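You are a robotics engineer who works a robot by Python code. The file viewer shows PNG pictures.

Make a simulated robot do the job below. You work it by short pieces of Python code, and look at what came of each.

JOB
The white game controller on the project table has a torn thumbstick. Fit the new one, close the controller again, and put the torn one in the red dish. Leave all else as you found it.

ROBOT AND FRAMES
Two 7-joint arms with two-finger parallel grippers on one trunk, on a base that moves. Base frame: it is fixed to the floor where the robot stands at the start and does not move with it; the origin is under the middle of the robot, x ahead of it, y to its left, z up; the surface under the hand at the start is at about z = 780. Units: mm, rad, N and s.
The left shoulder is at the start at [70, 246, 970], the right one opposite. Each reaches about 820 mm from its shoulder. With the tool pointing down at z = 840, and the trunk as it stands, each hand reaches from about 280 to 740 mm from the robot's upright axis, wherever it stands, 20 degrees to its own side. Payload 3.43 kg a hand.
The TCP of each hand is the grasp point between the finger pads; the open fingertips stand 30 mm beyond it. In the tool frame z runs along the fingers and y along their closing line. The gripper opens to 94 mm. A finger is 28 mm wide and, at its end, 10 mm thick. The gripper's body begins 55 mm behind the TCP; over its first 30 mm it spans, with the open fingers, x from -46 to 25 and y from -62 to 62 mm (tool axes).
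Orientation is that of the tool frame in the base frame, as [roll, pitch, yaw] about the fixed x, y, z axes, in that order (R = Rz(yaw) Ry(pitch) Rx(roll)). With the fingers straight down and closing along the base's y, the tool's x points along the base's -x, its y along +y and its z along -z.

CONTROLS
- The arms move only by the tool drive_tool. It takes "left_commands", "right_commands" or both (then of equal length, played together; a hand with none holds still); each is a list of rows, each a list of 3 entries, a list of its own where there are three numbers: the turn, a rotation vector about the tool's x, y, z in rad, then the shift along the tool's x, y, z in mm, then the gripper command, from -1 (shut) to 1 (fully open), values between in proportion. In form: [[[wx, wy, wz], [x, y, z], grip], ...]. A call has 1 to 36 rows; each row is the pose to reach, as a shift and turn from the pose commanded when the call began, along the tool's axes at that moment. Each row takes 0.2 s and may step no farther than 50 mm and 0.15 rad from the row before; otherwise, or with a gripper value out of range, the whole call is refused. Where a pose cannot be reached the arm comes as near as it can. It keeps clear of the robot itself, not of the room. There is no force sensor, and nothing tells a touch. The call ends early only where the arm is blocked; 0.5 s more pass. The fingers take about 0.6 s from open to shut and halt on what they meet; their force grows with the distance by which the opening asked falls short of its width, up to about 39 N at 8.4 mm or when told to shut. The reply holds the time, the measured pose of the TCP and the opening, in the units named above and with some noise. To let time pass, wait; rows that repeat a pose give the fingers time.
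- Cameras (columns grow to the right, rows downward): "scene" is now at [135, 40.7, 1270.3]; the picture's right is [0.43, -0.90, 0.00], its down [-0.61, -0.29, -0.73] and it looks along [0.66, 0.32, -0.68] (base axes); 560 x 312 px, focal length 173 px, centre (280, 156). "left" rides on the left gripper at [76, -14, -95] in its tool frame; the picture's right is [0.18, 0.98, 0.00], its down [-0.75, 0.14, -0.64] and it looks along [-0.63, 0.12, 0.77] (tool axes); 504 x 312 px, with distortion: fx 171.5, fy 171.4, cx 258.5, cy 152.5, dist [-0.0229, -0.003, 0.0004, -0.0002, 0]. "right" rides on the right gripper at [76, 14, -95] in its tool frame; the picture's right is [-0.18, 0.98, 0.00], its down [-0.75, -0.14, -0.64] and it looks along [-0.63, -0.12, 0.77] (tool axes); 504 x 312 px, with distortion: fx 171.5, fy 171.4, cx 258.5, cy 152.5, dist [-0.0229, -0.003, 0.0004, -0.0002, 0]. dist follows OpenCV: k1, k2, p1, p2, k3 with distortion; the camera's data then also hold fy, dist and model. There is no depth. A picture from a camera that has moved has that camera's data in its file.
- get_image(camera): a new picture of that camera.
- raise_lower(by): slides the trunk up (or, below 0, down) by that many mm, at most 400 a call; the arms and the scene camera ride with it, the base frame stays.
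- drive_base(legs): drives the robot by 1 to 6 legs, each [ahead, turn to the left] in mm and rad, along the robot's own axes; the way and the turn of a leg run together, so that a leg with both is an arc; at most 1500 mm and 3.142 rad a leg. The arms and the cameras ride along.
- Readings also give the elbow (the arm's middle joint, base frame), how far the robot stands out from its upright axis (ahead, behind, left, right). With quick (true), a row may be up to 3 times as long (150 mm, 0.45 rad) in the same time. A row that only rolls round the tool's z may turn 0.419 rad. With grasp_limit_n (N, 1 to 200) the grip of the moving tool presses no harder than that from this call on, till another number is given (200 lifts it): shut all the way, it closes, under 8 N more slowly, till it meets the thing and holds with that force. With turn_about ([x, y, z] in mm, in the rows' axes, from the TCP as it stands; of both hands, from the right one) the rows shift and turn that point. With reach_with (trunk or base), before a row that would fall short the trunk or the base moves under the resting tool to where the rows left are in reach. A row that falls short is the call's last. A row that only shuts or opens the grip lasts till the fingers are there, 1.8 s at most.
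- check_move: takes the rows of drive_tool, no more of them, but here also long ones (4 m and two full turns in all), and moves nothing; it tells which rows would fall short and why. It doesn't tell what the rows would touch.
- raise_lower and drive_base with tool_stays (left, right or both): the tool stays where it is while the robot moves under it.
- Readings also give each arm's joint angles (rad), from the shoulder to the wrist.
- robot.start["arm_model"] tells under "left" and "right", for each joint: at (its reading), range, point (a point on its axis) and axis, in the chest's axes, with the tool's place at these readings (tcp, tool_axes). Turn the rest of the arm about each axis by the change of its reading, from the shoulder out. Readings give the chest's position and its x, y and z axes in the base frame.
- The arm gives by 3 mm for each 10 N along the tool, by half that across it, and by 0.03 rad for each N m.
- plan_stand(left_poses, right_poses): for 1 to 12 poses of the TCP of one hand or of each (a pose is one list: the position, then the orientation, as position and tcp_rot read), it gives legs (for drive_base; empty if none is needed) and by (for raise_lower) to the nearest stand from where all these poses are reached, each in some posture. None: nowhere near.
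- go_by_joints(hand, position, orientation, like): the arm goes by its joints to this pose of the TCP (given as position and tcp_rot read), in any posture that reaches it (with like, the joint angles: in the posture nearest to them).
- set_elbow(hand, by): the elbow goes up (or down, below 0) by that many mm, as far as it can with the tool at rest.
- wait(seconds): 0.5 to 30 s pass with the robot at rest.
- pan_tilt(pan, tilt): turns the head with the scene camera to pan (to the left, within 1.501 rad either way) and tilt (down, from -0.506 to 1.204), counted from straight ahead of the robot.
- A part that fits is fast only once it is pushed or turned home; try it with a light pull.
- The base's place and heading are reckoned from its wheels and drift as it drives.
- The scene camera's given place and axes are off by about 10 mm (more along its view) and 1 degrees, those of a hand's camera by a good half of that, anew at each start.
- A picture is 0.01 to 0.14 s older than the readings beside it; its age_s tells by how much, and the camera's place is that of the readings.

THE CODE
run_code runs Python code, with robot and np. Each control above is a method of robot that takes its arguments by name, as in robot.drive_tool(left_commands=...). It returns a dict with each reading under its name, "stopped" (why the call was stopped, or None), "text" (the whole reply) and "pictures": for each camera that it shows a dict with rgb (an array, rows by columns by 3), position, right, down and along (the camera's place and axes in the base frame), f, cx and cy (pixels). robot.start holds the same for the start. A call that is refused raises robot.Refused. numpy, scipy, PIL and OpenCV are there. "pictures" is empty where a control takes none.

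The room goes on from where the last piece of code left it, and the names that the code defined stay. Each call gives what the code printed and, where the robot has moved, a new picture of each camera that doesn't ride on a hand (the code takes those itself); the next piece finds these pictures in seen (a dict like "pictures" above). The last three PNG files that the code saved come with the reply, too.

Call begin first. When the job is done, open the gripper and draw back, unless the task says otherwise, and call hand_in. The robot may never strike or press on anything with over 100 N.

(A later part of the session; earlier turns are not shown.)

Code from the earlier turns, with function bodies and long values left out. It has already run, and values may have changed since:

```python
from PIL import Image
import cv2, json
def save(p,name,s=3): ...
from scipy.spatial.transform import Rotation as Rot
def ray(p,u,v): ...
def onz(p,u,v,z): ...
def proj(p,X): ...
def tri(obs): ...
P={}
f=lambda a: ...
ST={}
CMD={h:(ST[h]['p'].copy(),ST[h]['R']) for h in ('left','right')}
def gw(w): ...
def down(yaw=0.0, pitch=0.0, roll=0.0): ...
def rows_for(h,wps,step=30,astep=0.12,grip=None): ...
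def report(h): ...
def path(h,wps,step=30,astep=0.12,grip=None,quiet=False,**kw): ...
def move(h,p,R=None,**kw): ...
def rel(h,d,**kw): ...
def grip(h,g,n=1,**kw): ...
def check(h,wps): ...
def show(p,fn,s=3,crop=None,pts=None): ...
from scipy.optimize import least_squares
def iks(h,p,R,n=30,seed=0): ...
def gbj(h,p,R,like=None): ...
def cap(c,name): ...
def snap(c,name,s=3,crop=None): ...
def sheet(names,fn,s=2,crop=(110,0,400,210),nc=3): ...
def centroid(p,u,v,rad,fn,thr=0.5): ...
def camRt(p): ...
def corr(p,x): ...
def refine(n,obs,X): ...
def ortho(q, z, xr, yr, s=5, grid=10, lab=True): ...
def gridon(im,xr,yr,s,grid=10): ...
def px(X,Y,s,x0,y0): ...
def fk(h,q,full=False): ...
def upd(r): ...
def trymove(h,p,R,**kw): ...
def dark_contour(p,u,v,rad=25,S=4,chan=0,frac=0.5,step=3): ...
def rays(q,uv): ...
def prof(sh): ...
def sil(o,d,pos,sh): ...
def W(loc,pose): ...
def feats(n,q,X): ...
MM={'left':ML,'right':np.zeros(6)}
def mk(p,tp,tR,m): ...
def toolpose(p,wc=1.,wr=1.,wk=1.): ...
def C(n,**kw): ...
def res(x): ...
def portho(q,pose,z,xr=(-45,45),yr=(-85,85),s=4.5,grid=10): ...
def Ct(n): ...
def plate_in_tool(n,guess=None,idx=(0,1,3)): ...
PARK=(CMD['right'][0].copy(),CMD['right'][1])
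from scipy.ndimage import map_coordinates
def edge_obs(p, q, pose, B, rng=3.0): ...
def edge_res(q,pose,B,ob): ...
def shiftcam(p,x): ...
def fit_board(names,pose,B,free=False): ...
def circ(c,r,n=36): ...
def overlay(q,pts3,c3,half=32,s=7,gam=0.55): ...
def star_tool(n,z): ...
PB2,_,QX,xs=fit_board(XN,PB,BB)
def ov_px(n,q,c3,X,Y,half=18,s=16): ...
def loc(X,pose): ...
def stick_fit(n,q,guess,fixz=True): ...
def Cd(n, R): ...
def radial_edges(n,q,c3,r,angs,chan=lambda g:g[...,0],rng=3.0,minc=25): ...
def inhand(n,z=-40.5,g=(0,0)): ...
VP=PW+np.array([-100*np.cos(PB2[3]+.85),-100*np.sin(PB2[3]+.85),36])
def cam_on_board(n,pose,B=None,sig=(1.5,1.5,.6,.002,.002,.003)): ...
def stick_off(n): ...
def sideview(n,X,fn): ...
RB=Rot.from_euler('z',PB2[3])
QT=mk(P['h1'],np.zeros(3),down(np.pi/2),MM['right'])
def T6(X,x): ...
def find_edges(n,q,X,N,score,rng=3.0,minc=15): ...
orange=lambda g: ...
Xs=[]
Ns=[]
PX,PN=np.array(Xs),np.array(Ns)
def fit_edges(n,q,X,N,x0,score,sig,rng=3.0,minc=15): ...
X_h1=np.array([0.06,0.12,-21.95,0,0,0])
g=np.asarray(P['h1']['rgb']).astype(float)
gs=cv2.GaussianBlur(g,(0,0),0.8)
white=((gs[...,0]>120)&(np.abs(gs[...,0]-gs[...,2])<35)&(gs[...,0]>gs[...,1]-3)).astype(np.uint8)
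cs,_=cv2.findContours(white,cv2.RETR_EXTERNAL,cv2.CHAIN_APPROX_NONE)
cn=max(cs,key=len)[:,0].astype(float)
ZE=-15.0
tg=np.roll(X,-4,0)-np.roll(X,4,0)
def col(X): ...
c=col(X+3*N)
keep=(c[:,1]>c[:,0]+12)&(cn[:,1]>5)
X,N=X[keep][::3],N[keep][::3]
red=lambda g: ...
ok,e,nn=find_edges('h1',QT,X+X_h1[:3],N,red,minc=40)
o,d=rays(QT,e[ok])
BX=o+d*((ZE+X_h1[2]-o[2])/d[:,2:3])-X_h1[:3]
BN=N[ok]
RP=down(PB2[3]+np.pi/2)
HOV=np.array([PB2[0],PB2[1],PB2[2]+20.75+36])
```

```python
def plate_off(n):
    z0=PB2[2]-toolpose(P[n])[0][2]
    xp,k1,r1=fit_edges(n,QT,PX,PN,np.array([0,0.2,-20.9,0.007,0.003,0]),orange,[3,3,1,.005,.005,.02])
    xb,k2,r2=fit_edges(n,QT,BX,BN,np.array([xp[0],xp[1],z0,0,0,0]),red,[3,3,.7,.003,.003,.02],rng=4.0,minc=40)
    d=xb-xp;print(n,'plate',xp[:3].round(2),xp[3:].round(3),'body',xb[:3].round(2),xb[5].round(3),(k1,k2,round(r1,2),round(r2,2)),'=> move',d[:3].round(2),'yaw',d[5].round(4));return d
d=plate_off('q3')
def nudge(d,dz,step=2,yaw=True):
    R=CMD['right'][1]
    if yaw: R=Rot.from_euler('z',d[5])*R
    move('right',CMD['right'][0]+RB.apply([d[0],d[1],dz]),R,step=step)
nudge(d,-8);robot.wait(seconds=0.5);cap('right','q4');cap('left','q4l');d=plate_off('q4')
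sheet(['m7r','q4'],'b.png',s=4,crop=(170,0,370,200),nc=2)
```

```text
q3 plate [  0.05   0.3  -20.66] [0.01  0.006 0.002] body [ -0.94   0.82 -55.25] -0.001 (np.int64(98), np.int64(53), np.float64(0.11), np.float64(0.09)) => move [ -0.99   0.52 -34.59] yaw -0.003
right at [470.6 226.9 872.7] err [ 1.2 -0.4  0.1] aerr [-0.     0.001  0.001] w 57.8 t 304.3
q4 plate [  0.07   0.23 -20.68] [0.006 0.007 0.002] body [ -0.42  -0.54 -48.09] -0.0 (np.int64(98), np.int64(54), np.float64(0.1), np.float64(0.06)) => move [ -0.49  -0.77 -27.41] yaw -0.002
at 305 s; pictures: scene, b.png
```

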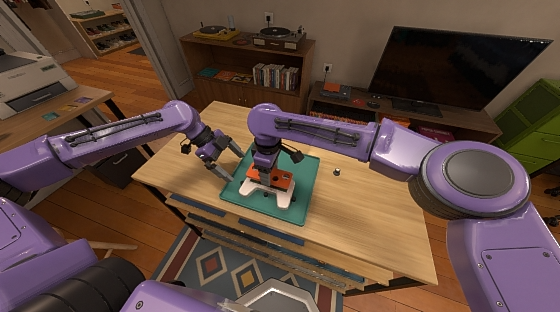

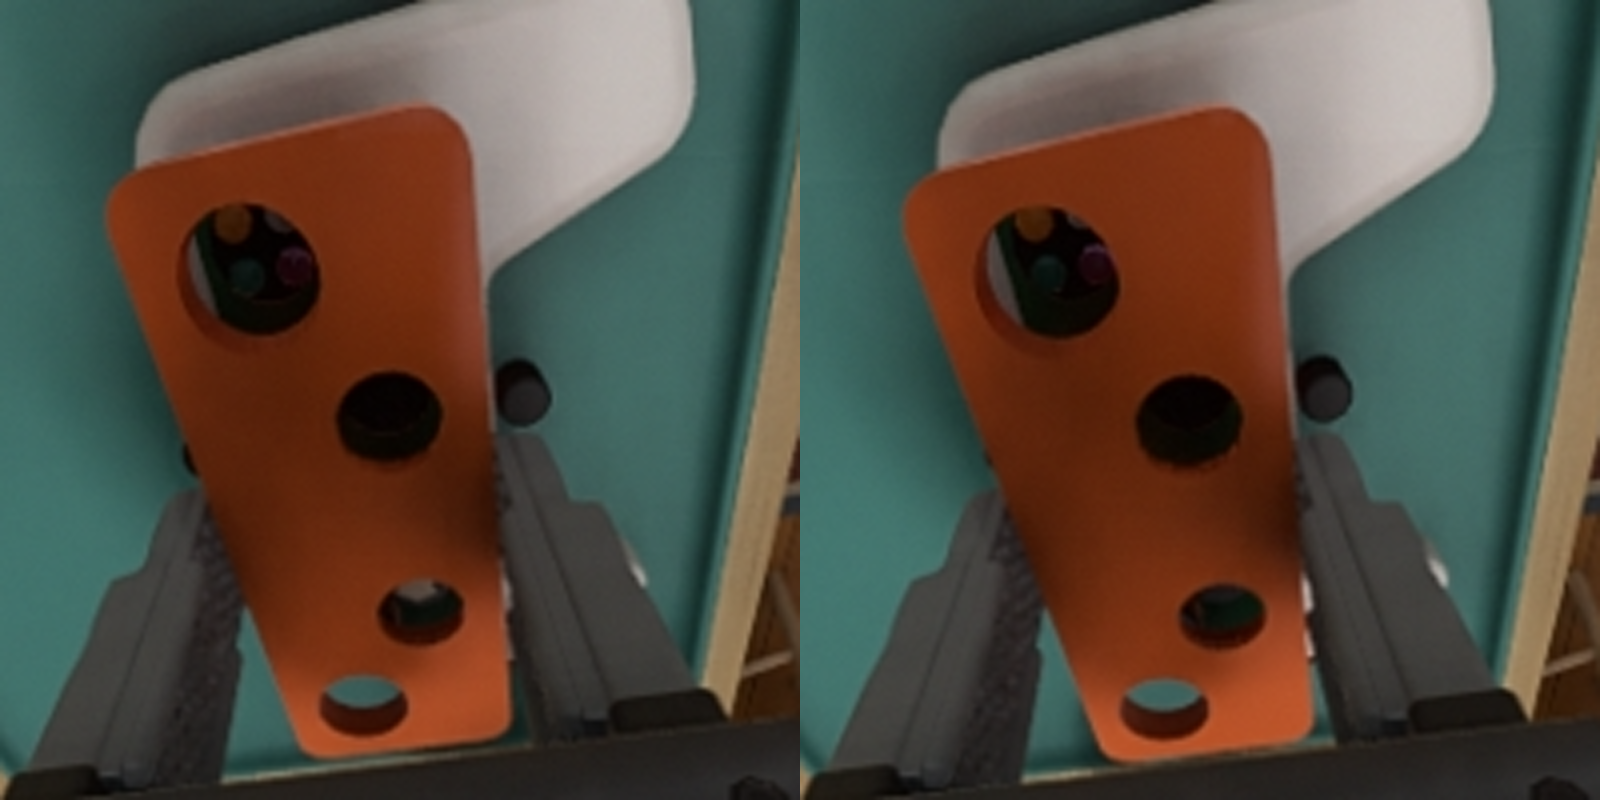

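```python
for i in (5,6,7):
    nudge(d*0.7,-3.5,step=1.2,yaw=False);robot.wait(seconds=0.5);cap('right','q%d'%i);cap('left','q%dl'%i);d=plate_off('q%d'%i)
sheet(['q5','q6','q7'],'b.png',s=3,crop=(170,0,370,200),nc=3);sheet(['q5l','q6l','q7l'],'c.png',s=6,crop=(195,90,295,190),nc=3)
```

```text
right at [468.8 226.3 869. ] err [-0.4 -0.4 -0.1] aerr [0.002 0.002 0.001] w 57.8 t 305.7
q5 plate [  0.05   0.21 -20.67] [0.006 0.004 0.002] body [  0.84   0.64 -44.58] 0.0 (np.int64(98), np.int64(53), np.float64(0.1), np.float64(0.05)) => move [  0.79   0.43 -23.91] yaw -0.0018
right at [469.6 228.6 866.8] err [-0.1  1.6  1.2] aerr [-0.     0.002  0.001] w 57.8 t 307.2
q6 plate [  0.05   0.26 -20.67] [0.007 0.004 0.002] body [  0.16  -0.89 -41.09] 0.001 (np.int64(98), np.int64(54), np.float64(0.09), np.float64(0.08)) => move [  0.11  -1.15 -20.42] yaw -0.0017
right at [471.  226.9 862.1] err [ 1.1  0.6 -0. ] aerr [-0.     0.002  0.003] w 57.8 t 308.6
q7 plate [  0.04   0.25 -20.72] [0.006 0.004 0.002] body [ -0.73   0.52 -37.52] -0.0 (np.int64(98), np.int64(53), np.float64(0.11), np.float64(0.09)) => move [ -0.76   0.27 -16.8 ] yaw -0.0026
at 309 s; pictures: scene, b.png, c.png
```

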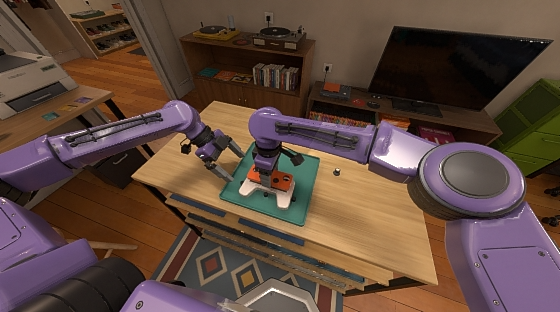

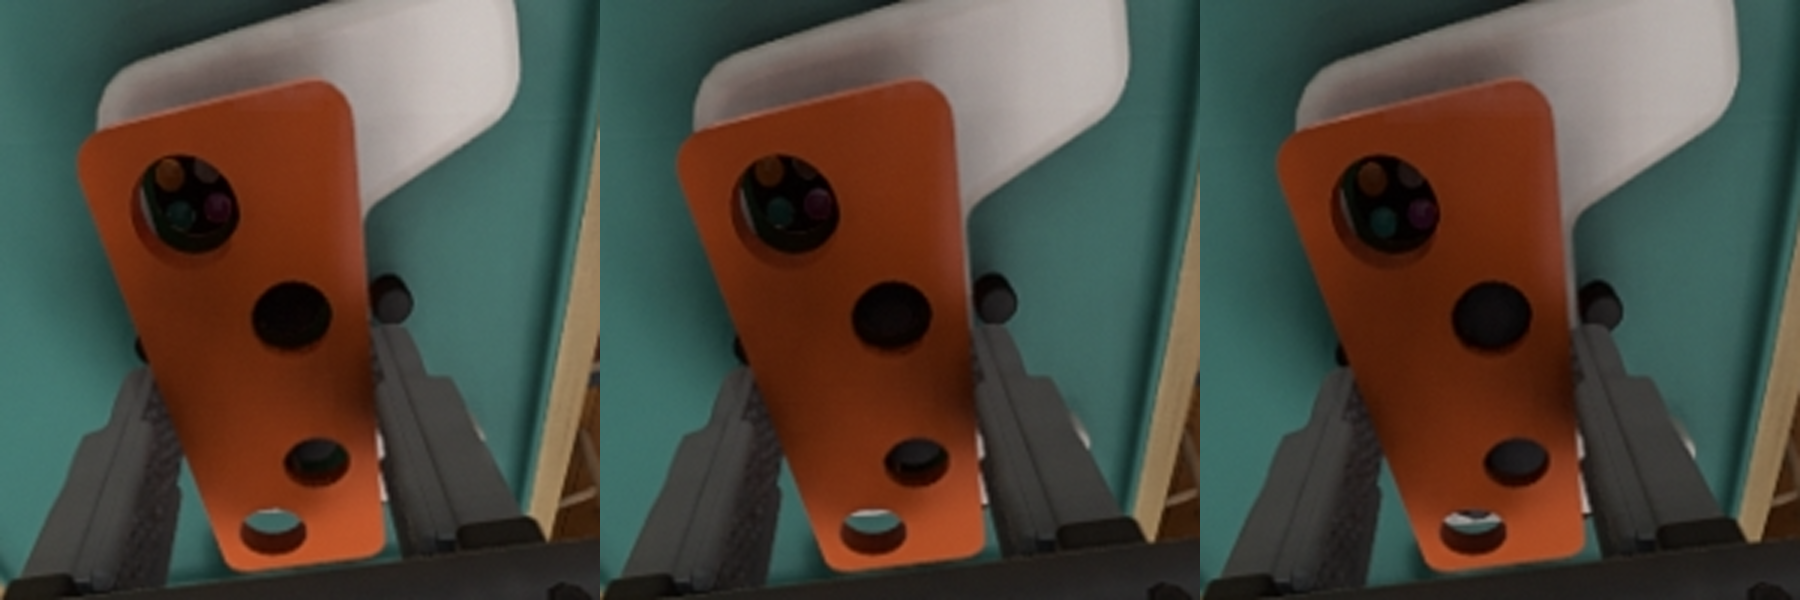

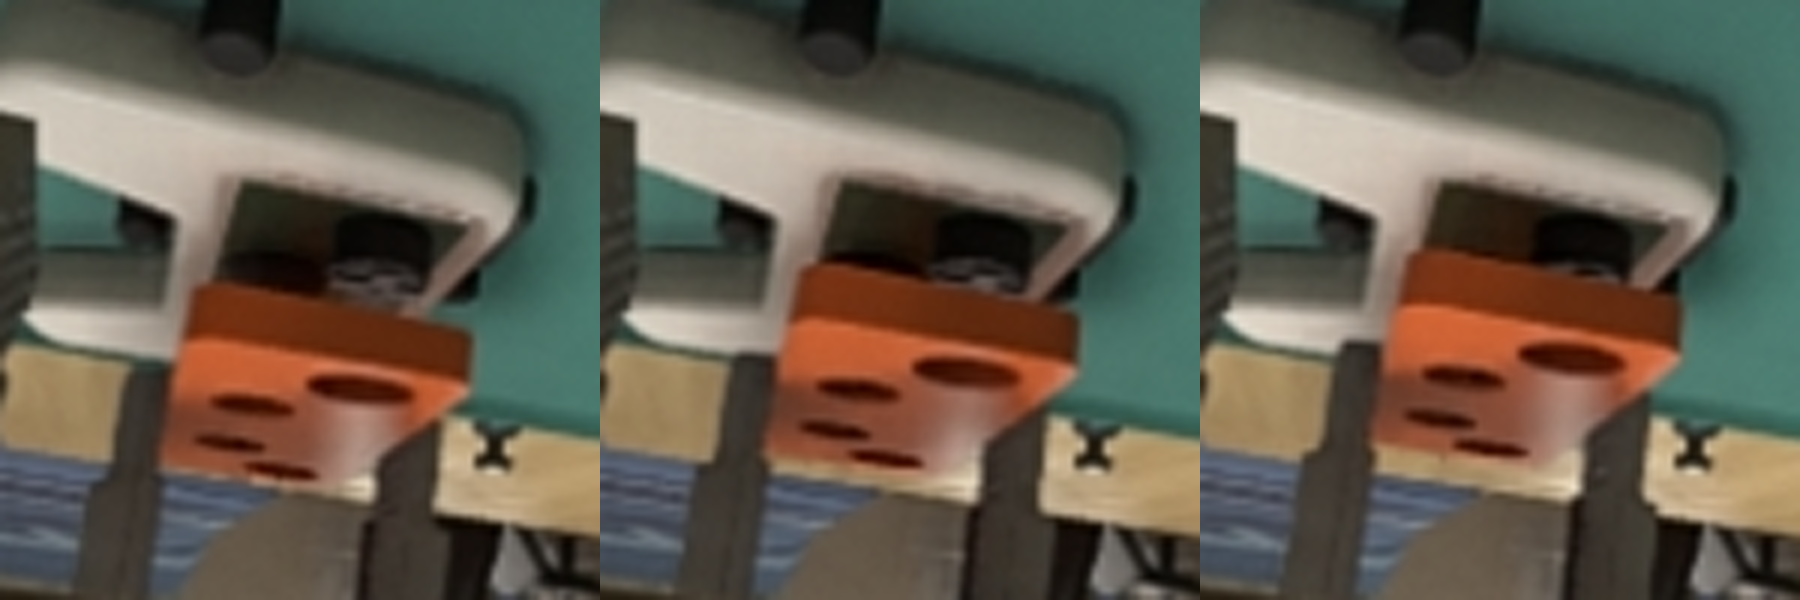

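```python
for i in (8,9,10):
    nudge(d*0.3,-3.5,step=1.2,yaw=False);robot.wait(seconds=0.5);cap('right','q%d'%i);cap('left','q%dl'%i);d=plate_off('q%d'%i)
    if ST['right']['p'][2]-CMD['right'][0][2]>2.5: break
sheet(['q%d'%k for k in range(8,i+1)],'b.png',s=3,crop=(170,0,370,200),nc=3);sheet(['q%dl'%k for k in range(8,i+1)],'c.png',s=6,crop=(195,90,295,190),nc=3)
```

```text
right at [469.5 226.  857.6] err [-0.1 -0.3 -1. ] aerr [-0.     0.002  0.001] w 57.8 t 310.2
q8 plate [  0.03   0.29 -20.75] [0.005 0.004 0.003] body [ -0.04   0.31 -33.89] 0.001 (np.int64(98), np.int64(54), np.float64(0.11), np.float64(0.07)) => move [ -0.06   0.02 -13.14] yaw -0.002
right at [468.6 226.9 854. ] err [-1.   0.6 -1.1] aerr [-0.     0.002  0.001] w 57.8 t 311.6
q9 plate [ 2.000e-02  2.400e-01 -2.069e+01] [0.005 0.004 0.003] body [ -0.1   -0.19 -30.49] 0.0 (np.int64(98), np.int64(54), np.float64(0.09), np.float64(0.11)) => move [-0.12 -0.43 -9.8 ] yaw -0.0028
right at [470.  226.6 851.7] err [0.4 0.4 0.1] aerr [-0.     0.002  0.001] w 57.8 t 313.0
q10 plate [  0.03   0.25 -20.68] [0.004 0.002 0.004] body [ -0.28   0.34 -26.91] 0.001 (np.int64(98), np.int64(54), np.float64(0.08), np.float64(0.05)) => move [-0.31  0.09 -6.24] yaw -0.003
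at 313 s; pictures: scene, b.png, c.png
```

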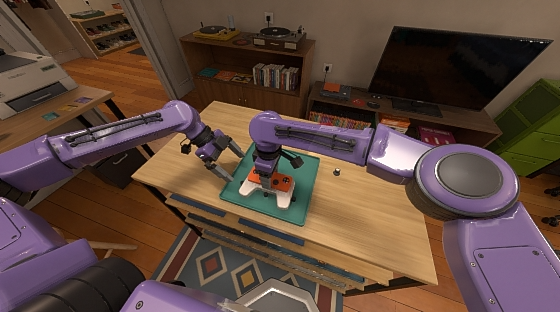

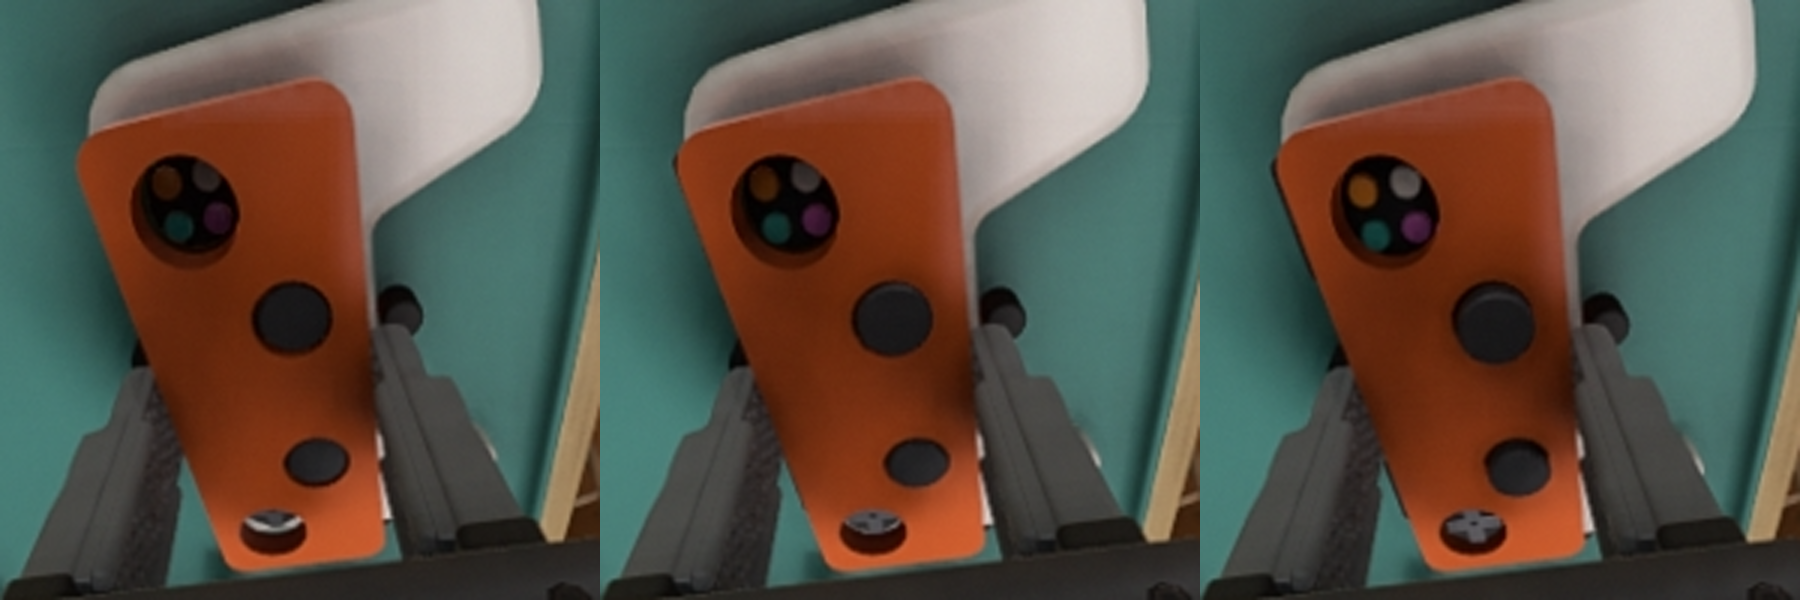

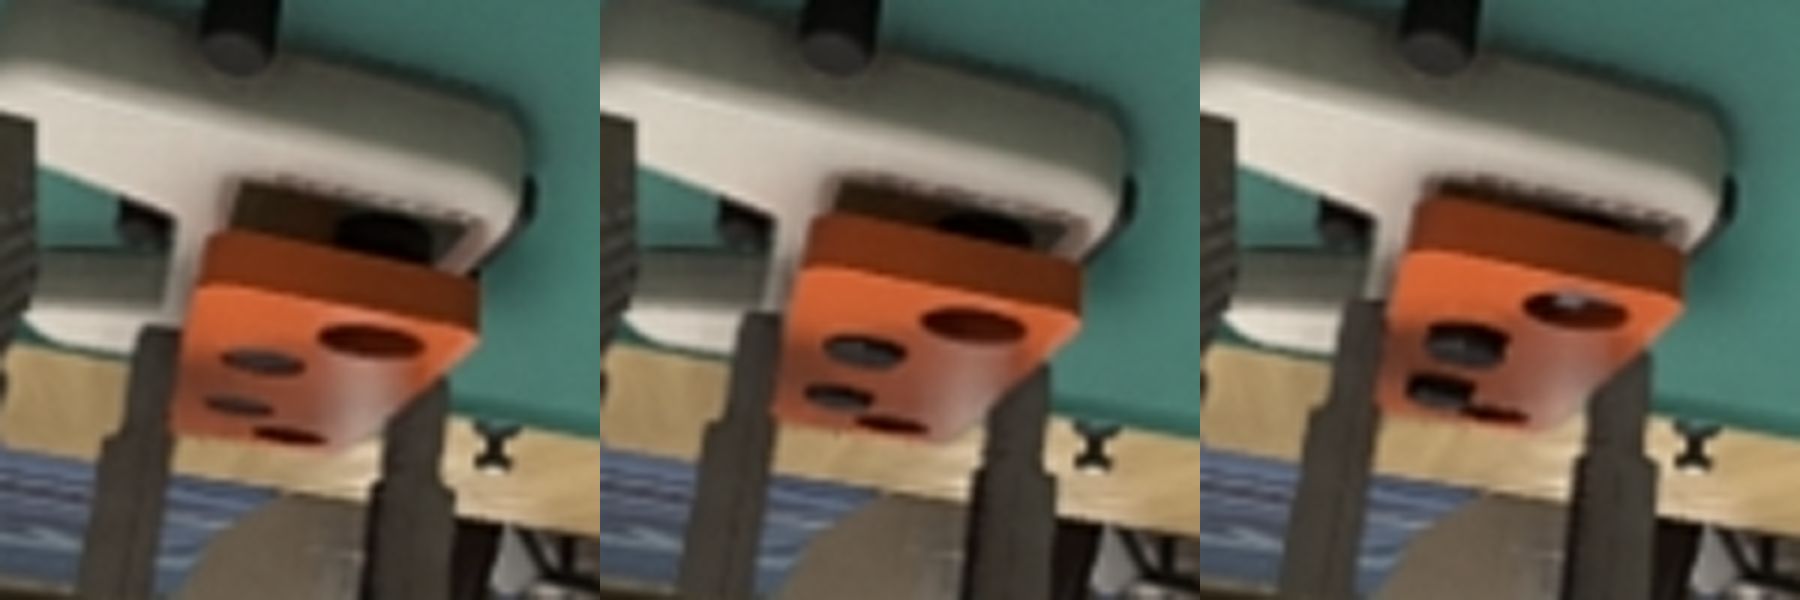

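```python
for i,dz in ((11,-3.5),(12,-3.0),(13,-2.5)):
    nudge(d*0.3,dz,step=1.2,yaw=False);robot.wait(seconds=0.5);cap('right','q%d'%i);cap('left','q%dl'%i);d=plate_off('q%d'%i)
sheet(['q11','q12','q13'],'b.png',s=3,crop=(170,0,370,200),nc=3);sheet(['q11l','q12l','q13l'],'c.png',s=6,crop=(195,90,295,190),nc=3)
```

```text
right at [470.1 226.4 847.5] err [ 0.6  0.2 -0.6] aerr [-0.     0.002  0.001] w 57.8 t 314.4
q11 plate [  0.04   0.26 -20.73] [ 0.005 -0.     0.004] body [ -0.29  -0.06 -23.64] 0.001 (np.int64(98), np.int64(54), np.float64(0.07), np.float64(0.07)) => move [-0.33 -0.31 -2.9 ] yaw -0.0032
right at [469.9 226.9 846. ] err [0.5 0.8 0.9] aerr [-0.     0.002  0.001] w 57.8 t 315.7
q12 plate [  0.06   0.24 -20.74] [0.006 0.002 0.003] body [  0.3   -0.1  -21.39] 0.001 (np.int64(98), np.int64(54), np.float64(0.06), np.float64(0.07)) => move [ 0.24 -0.34 -0.64] yaw -0.0023
right at [470.2 227.3 844.7] err [0.7 1.3 2.1] aerr [0.002 0.001 0.001] w 57.8 t 317.0
q13 plate [  0.06   0.3  -20.77] [0.006 0.002 0.003] body [-1.000e-02  1.800e-01 -2.041e+01] 0.001 (np.int64(98), np.int64(54), np.float64(0.06), np.float64(0.07)) => move [-0.07 -0.12  0.36] yaw -0.0015
at 317 s; pictures: scene, b.png, c.png
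```

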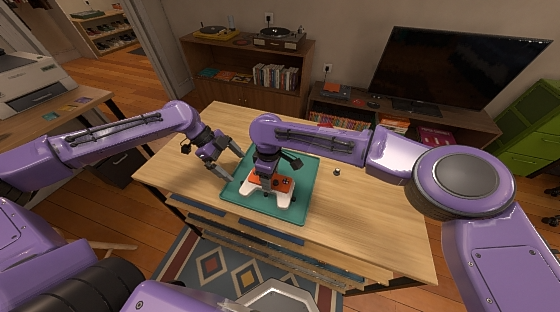

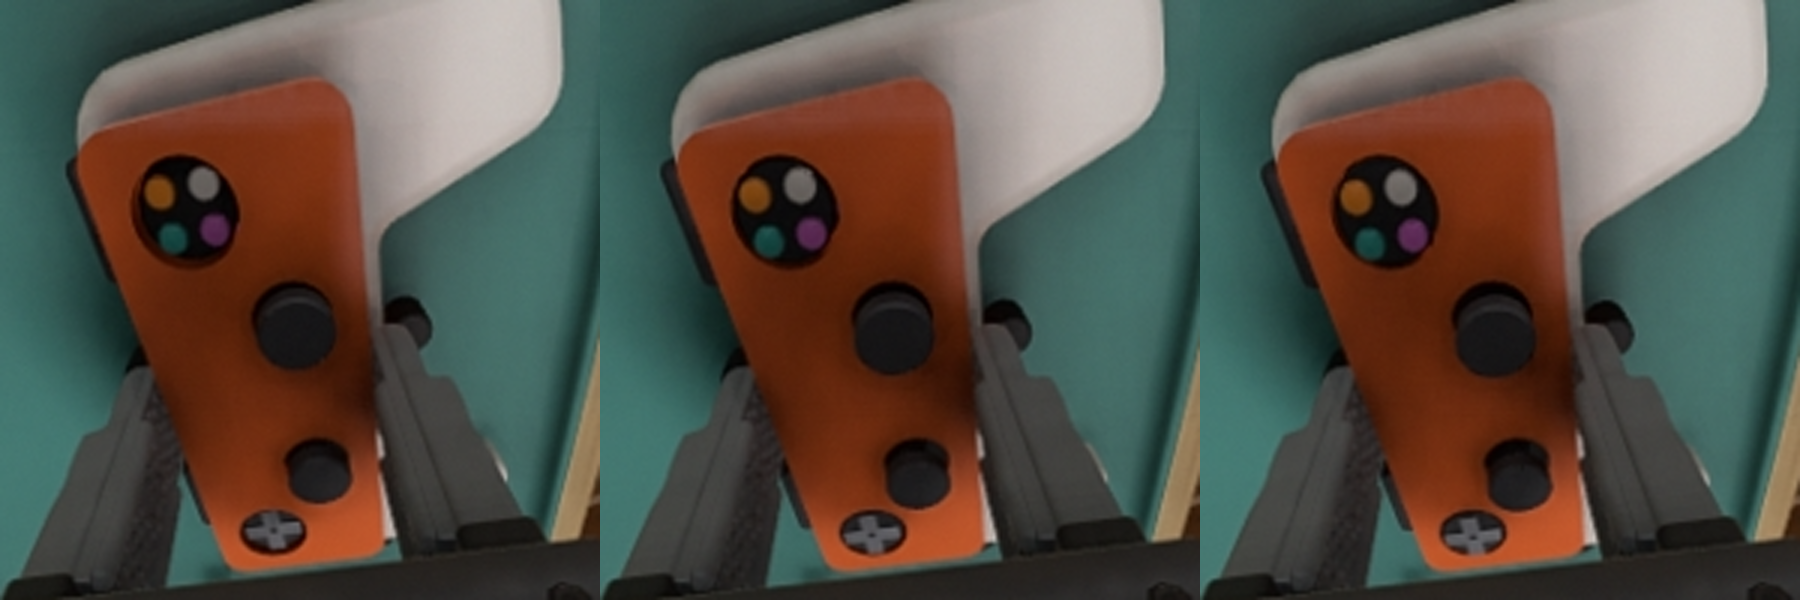

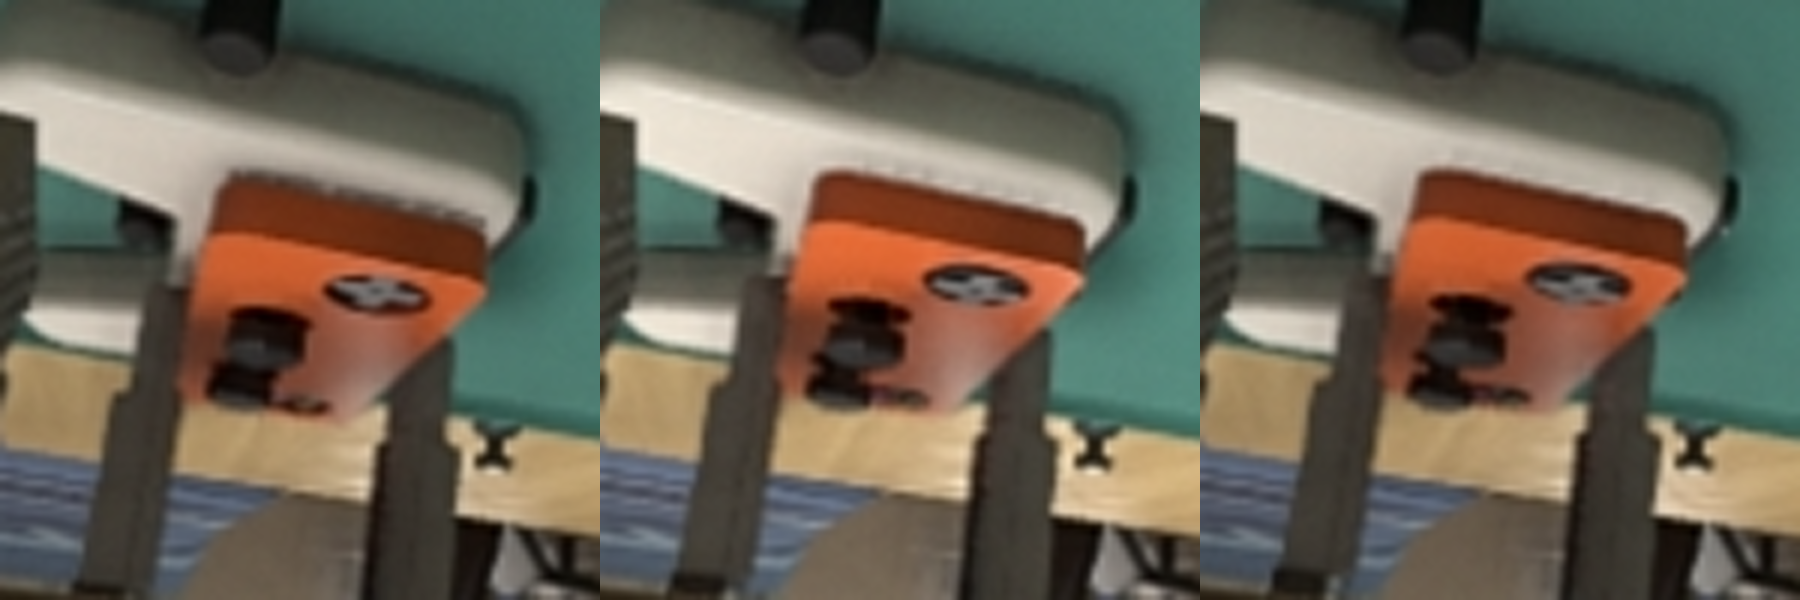

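```python
rel('right',[0,0,-3],step=1.2);robot.wait(seconds=0.5);cap('right','q14');cap('left','q14l');plate_off('q14')
zn=844.9
move('right',np.r_[CMD['right'][0][:2],zn],step=1.7);cap('right','q15');cap('left','q15l');plate_off('q15')
move('right',np.r_[CMD['right'][0][:2],zn+4],step=1.3);robot.wait(seconds=0.5);cap('right','q16');cap('left','q16l')
xb=fit_edges('q16',QT,BX,BN,np.array([0,0.2,-21.5,0,0,0]),red,[3,3,2,.003,.003,.02],rng=4.0,minc=40);print(xb)
sheet(['q14','q15','q16'],'b.png',s=3,crop=(170,0,370,200),nc=3);sheet(['q14l','q15l','q16l'],'c.png',s=6,crop=(190,75,290,175),nc=3)
```

```text
right at [470.2 227.3 844.6] err [0.7 1.3 5. ] aerr [0.002 0.001 0.001] w 57.8 t 318.3
q14 plate [  0.06   0.31 -20.76] [0.006 0.001 0.003] body [-2.000e-02  1.600e-01 -2.039e+01] 0.001 (np.int64(98), np.int64(54), np.float64(0.06), np.float64(0.07)) => move [-0.08 -0.14  0.37] yaw -0.0014
right at [470.2 227.4 844.7] err [ 0.7  1.4 -0.2] aerr [0.002 0.001 0.001] w 57.8 t 319.8
q15 plate [  0.06   0.29 -20.76] [0.005 0.002 0.003] body [ 1.000e-02  1.800e-01 -2.048e+01] 0.001 (np.int64(98), np.int64(54), np.float64(0.06), np.float64(0.07)) => move [-0.06 -0.11  0.28] yaw -0.0017
right at [470.8 225.2 848.2] err [ 1.3 -0.8 -0.7] aerr [-0.     0.001  0.001] w 57.8 t 320.7
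(array([ 1.27184278e-02,  1.51835117e-01, -2.04616348e+01,  2.13609787e-04,
       -1.15227056e-04,  9.10453386e-04]), np.int64(54), np.float64(0.06523832380992463))
at 321 s; pictures: scene, b.png, c.png
```

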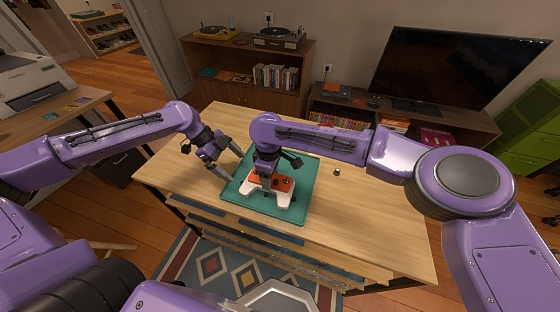

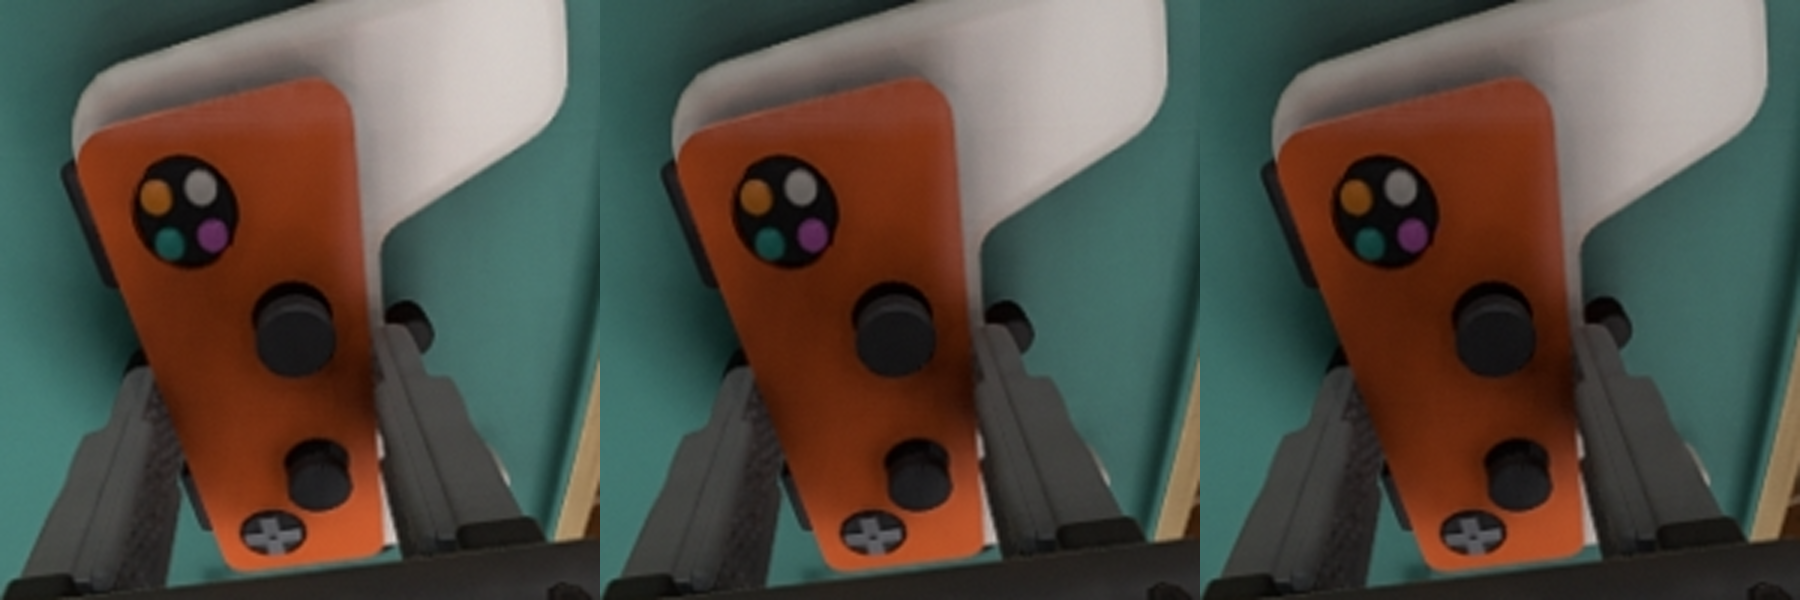

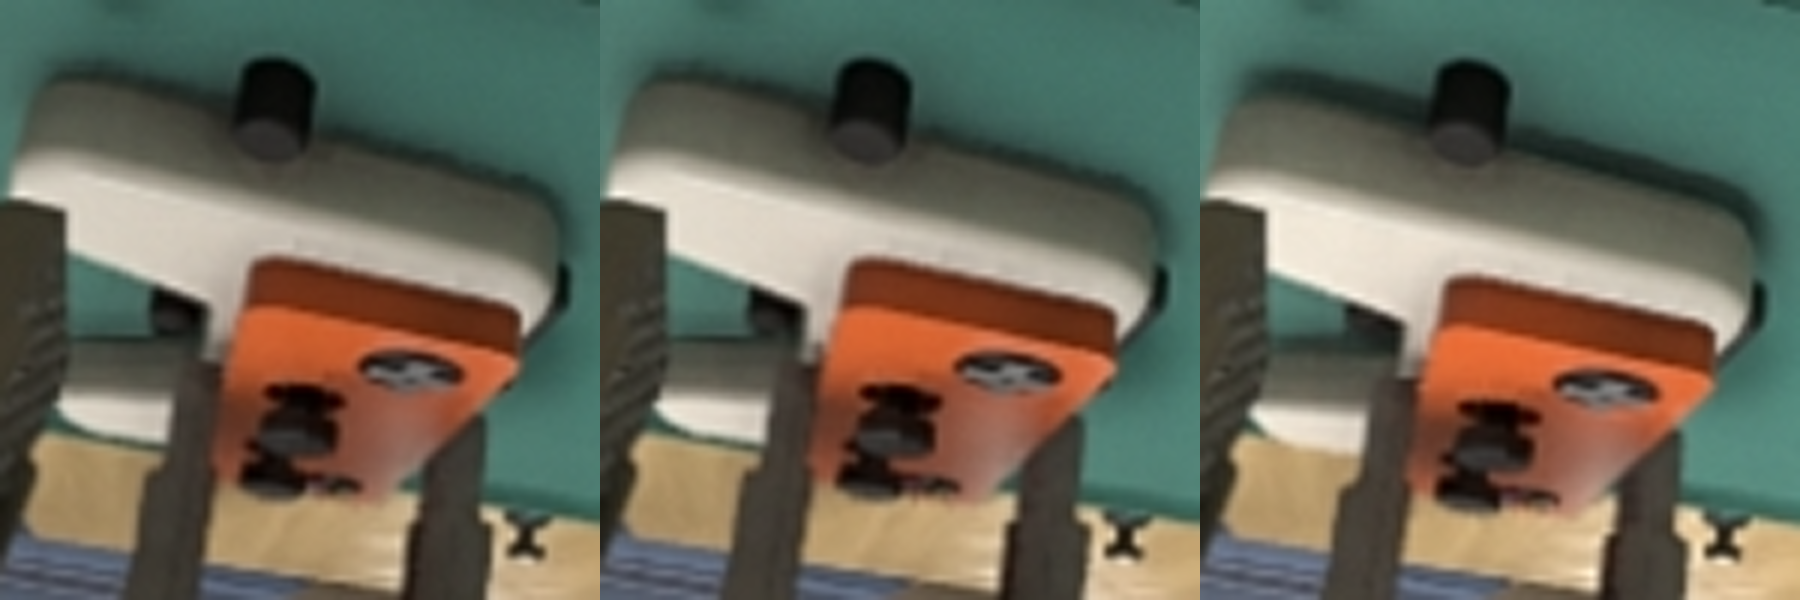

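```python
move('right',np.r_[CMD['right'][0][:2],zn-1.0],step=1.3)
grip('right',gw(63));grip('right',gw(76))
rel('right',[0,0,75],step=12)
move('right',[520,-40,1000],down(0.8),grip=1.0)
move('left',[455,300,915],down(-0.8,0.4))
move('left',[468,230,905],down(0.125,0.5));robot.wait(seconds=0.5)
snap('left','z0',s=7,crop=(150,0,380,130))
show(P['e3'],'before.png',7,(150,0,380,130))
move('left',[470,300,990],down(0.125))
```

```text
right at [469.5 226.2 844.8] err [0.  0.2 0.9] aerr [0.002 0.001 0.003] w 57.8 t 322.2
right at [469.8 227.1 842.8] err [ 0.3  1.1 -1.1] aerr [0.002 0.001 0.003] w 62.6 t 322.7
right at [469.8 227.4 842.6] err [ 0.3  1.4 -1.3] aerr [-0.     0.001  0.003] w 76.4 t 323.3
right at [469.2 226.8 919.6] err [-0.3  0.8  0.7] aerr [0.002 0.001 0.003] w 76.4 t 325.2
right at [519.8 -39.7 999.4] err [-0.2  0.3 -0.6] aerr [ 0.004 -0.    -0.   ] w 93.5 t 327.7
left at [454.9 300.2 916. ] err [-0.1  0.2  1. ] aerr [-0.002 -0.004  0.005] w 93.4 t 329.3
left at [467.8 229.5 905.2] err [-0.2 -0.5  0.2] aerr [ 0.001  0.003 -0.002] w 93.4 t 331.5
left at [468.7 297.9 991.5] err [-1.3 -2.1  1.5] aerr [-0.004 -0.004  0.003] w 93.4 t 333.6
at 334 s; pictures: scene, z0.png, before.png
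```

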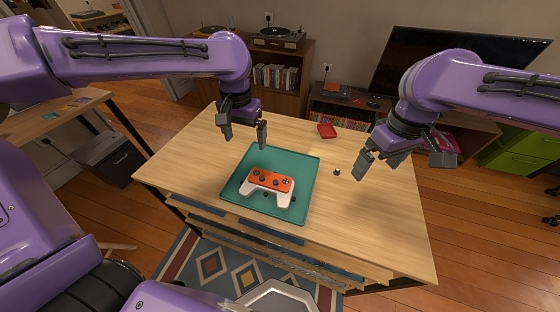

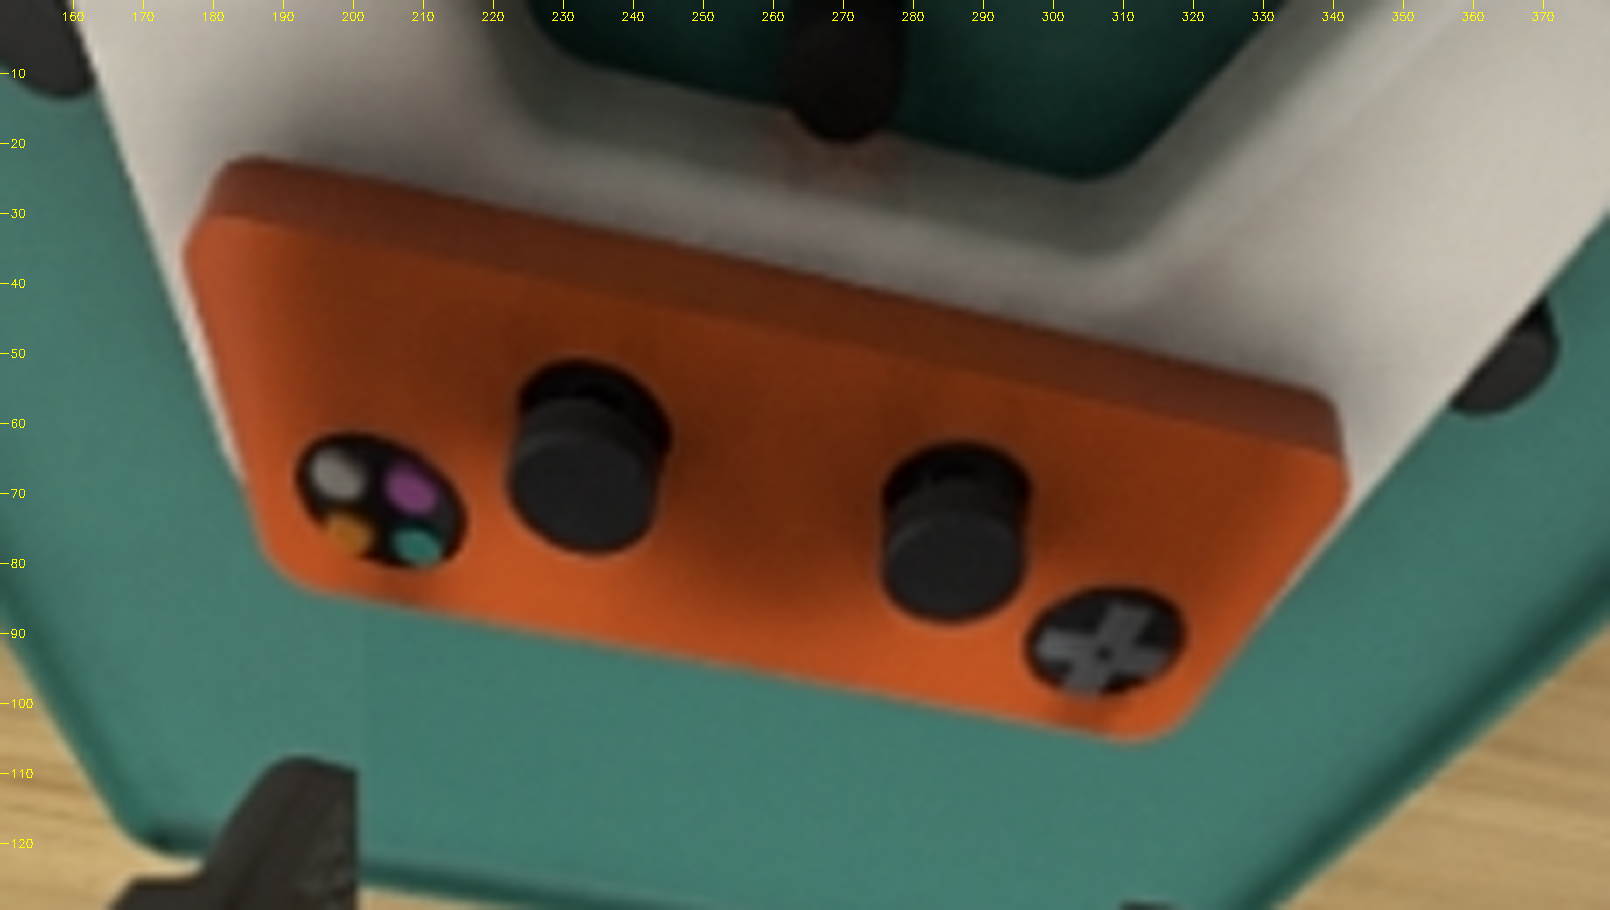

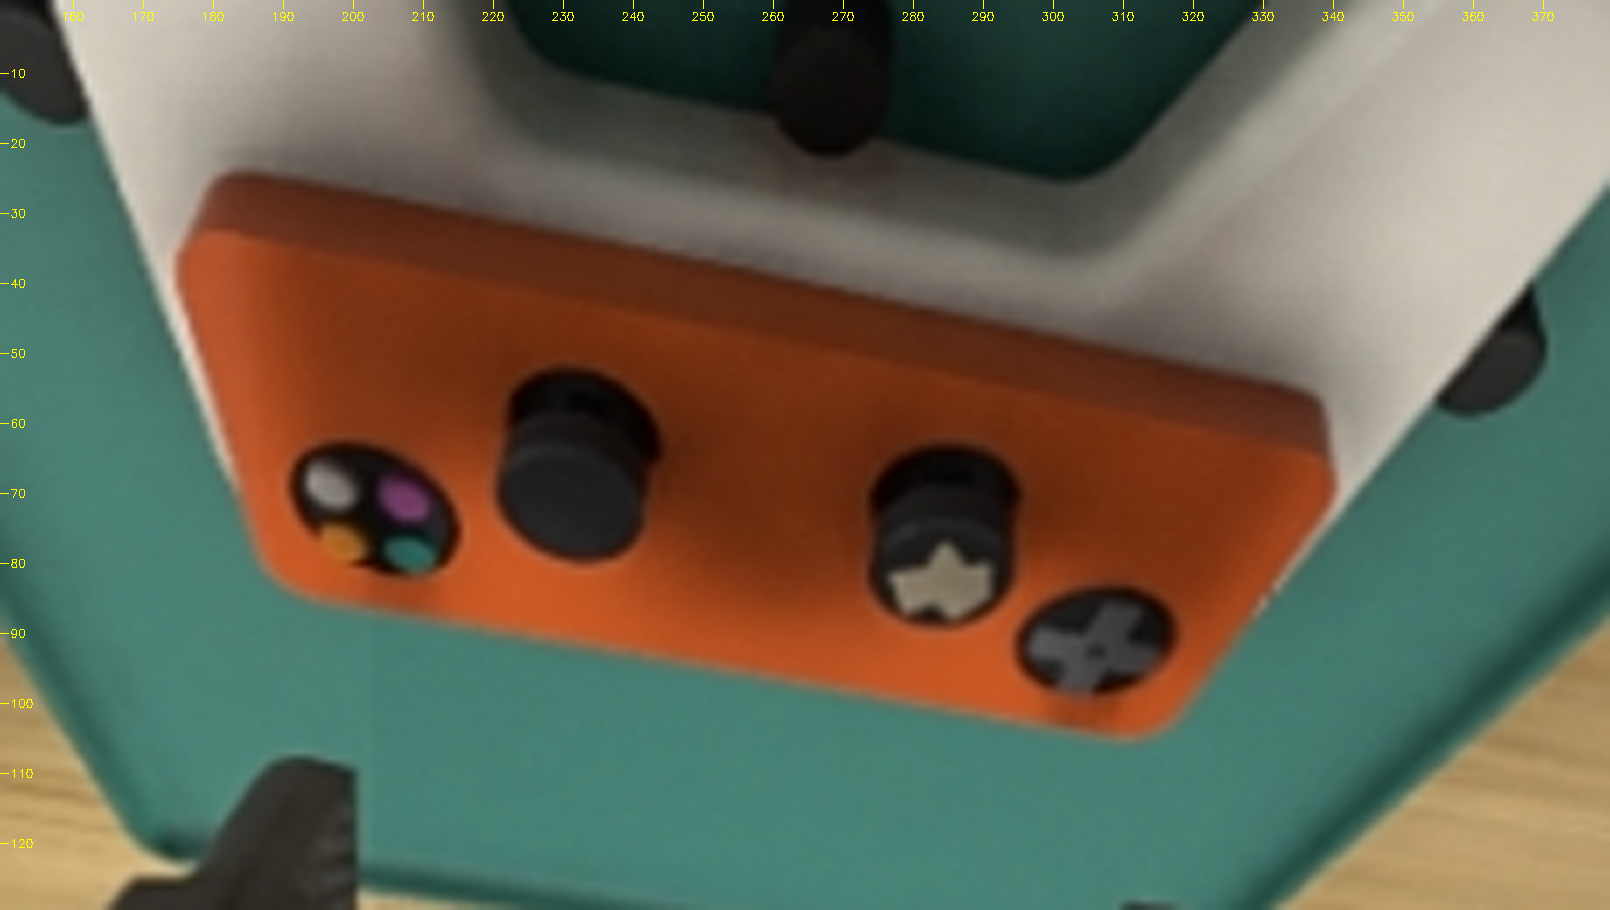

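```python
r=upd(robot.drive_base(legs=[[0,-1.0]]));print(r['text'])
for h in ('left','right'): CMD[h]=(ST[h]['p'].copy(),ST[h]['R'])
for tgt,yaw in [([630,30,830],-0.3),([830,130,850],-0.2)]:
    print(tgt)
    for m,q,e in iks('left',np.array(tgt,float),down(yaw),n=8)[:3]: print(round(m,2),q.round(2),e.round())
check('left',[([630,30,950],down(-0.3)),([630,30,823],down(-0.3)),([630,30,900],down(-0.3)),([830,130,900],down(-0.2)),([830,130,825],down(-0.2))])
upd(robot.pan_tilt(pan=0.95,tilt=0.7));
```

```text
time: 337.1
left_position: [534.3, -178.4, 992.0]
left_tcp_rot: [-3.14, 0.005, 2.279]
left_grip_width: 93.4
left_joint angles: [2.67, 0.763, 0.674, 1.897, -0.389, -1.66, 1.182]
left_elbow: [501.6, 154.6, 1218.7]
right_position: [278.9, -408.2, 999.4]
right_tcp_rot: [3.14, 0.004, 2.962]
right_grip_width: 93.5
right_joint angles: [2.395, 0.579, 1.063, 1.81, -0.387, -1.733, 0.899]
right_elbow: [-54.0, -448.7, 1211.8]
trunk travel left (down, up): [-612.0, 228.0]
robot x, y, heading: [55.0, 3.4, -0.818]
stands out: [513.0, 272.0, 513.0, 458.0]
chest position: [53.5, -0.5, 1035.0]
chest axes: [[0.6802, -0.733, -0.0001], [0.733, 0.6802, -0.0001], [0.0002, 0.0, 1.0]]
head pan, tilt: [0.3, 0.848]
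[630, 30, 830]
0.39 [ 2.01  1.77  1.14  2.12 -0.99 -1.98  1.54] [ 478.  329. 1007.]
0.39 [ 1.59  1.75  1.52  2.12 -0.99 -1.88  1.49] [ 479.  330. 1029.]
0.35 [ 2.62 -0.   -0.64  2.12  0.71 -0.76 -0.28] [ 407.    6. 1270.]
[830, 130, 850]
0.92 [ 1.6   1.5   1.56  1.2  -0.94 -1.94  0.96] [ 526.  273. 1033.]
0.71 [ 2.04  0.31 -1.08  1.2   1.29 -1.44 -0.23] [ 531.   13. 1139.]
0.61 [ 2.36  1.46  0.71  1.2  -0.89 -1.85  0.91] [ 526.  272. 1051.]
every row is in reach
at 338 s; pictures: scene
```

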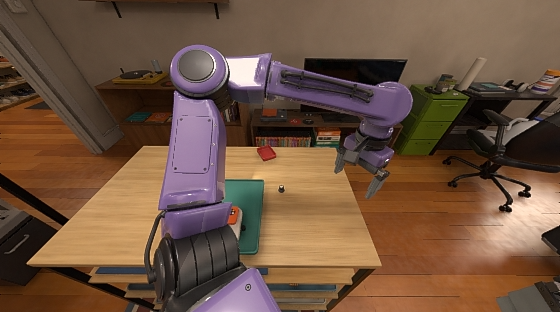

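```python
gbj('left',[640,30,950],down(-0.3),like=[2.1,1.6,1.2,2.0,-0.8,-2.1,1.5])
trymove('left',[815,125,900],down(-0.2));robot.wait(seconds=0.5);cap('left','D0')
trymove('left',[805,130,900],down(-1.2));robot.wait(seconds=0.5);cap('left','D1')
trymove('left',[630,30,900],down(-0.3),grip=gw(46))
trymove('left',[630,30,865],down(-0.3));robot.wait(seconds=0.5);cap('left','T0')
ims=[ortho(C(n),z,(765,895),(60,190),4) for z in(800,785) for n in('D0','D1')]
Image.fromarray(np.vstack([np.hstack(ims[:2]),np.hstack(ims[2:])])).save('o.png')
show(P['T0'],'a.png',5,(170,30,350,180))
```

```text
None
left at [640.   30.8 950.4] err [0.  0.8 0.4] aerr [-0.004 -0.001 -0.003] w 93.4 t 340.8
[2.304, 1.688, 1.192, 2.028, -0.517, -2.475, 1.859]
left at [814.4 123.3 901. ] err [-0.6 -1.7  1. ] aerr [-0.002 -0.003 -0.004] w 93.4 t 343.5
left at [804.6 131.2 898.3] err [-0.4  1.2 -1.7] aerr [-0.002  0.001 -0.002] w 93.4 t 346.2
left at [630.5  29.9 899.5] err [ 0.5 -0.1 -0.5] aerr [ 0.003 -0.005  0.001] w 45.6 t 348.9
left at [628.8  30.  862.3] err [-1.2  0.  -2.7] aerr [ 0.004 -0.003 -0.001] w 45.6 t 349.9
at 350 s; pictures: scene, o.png, a.png
```

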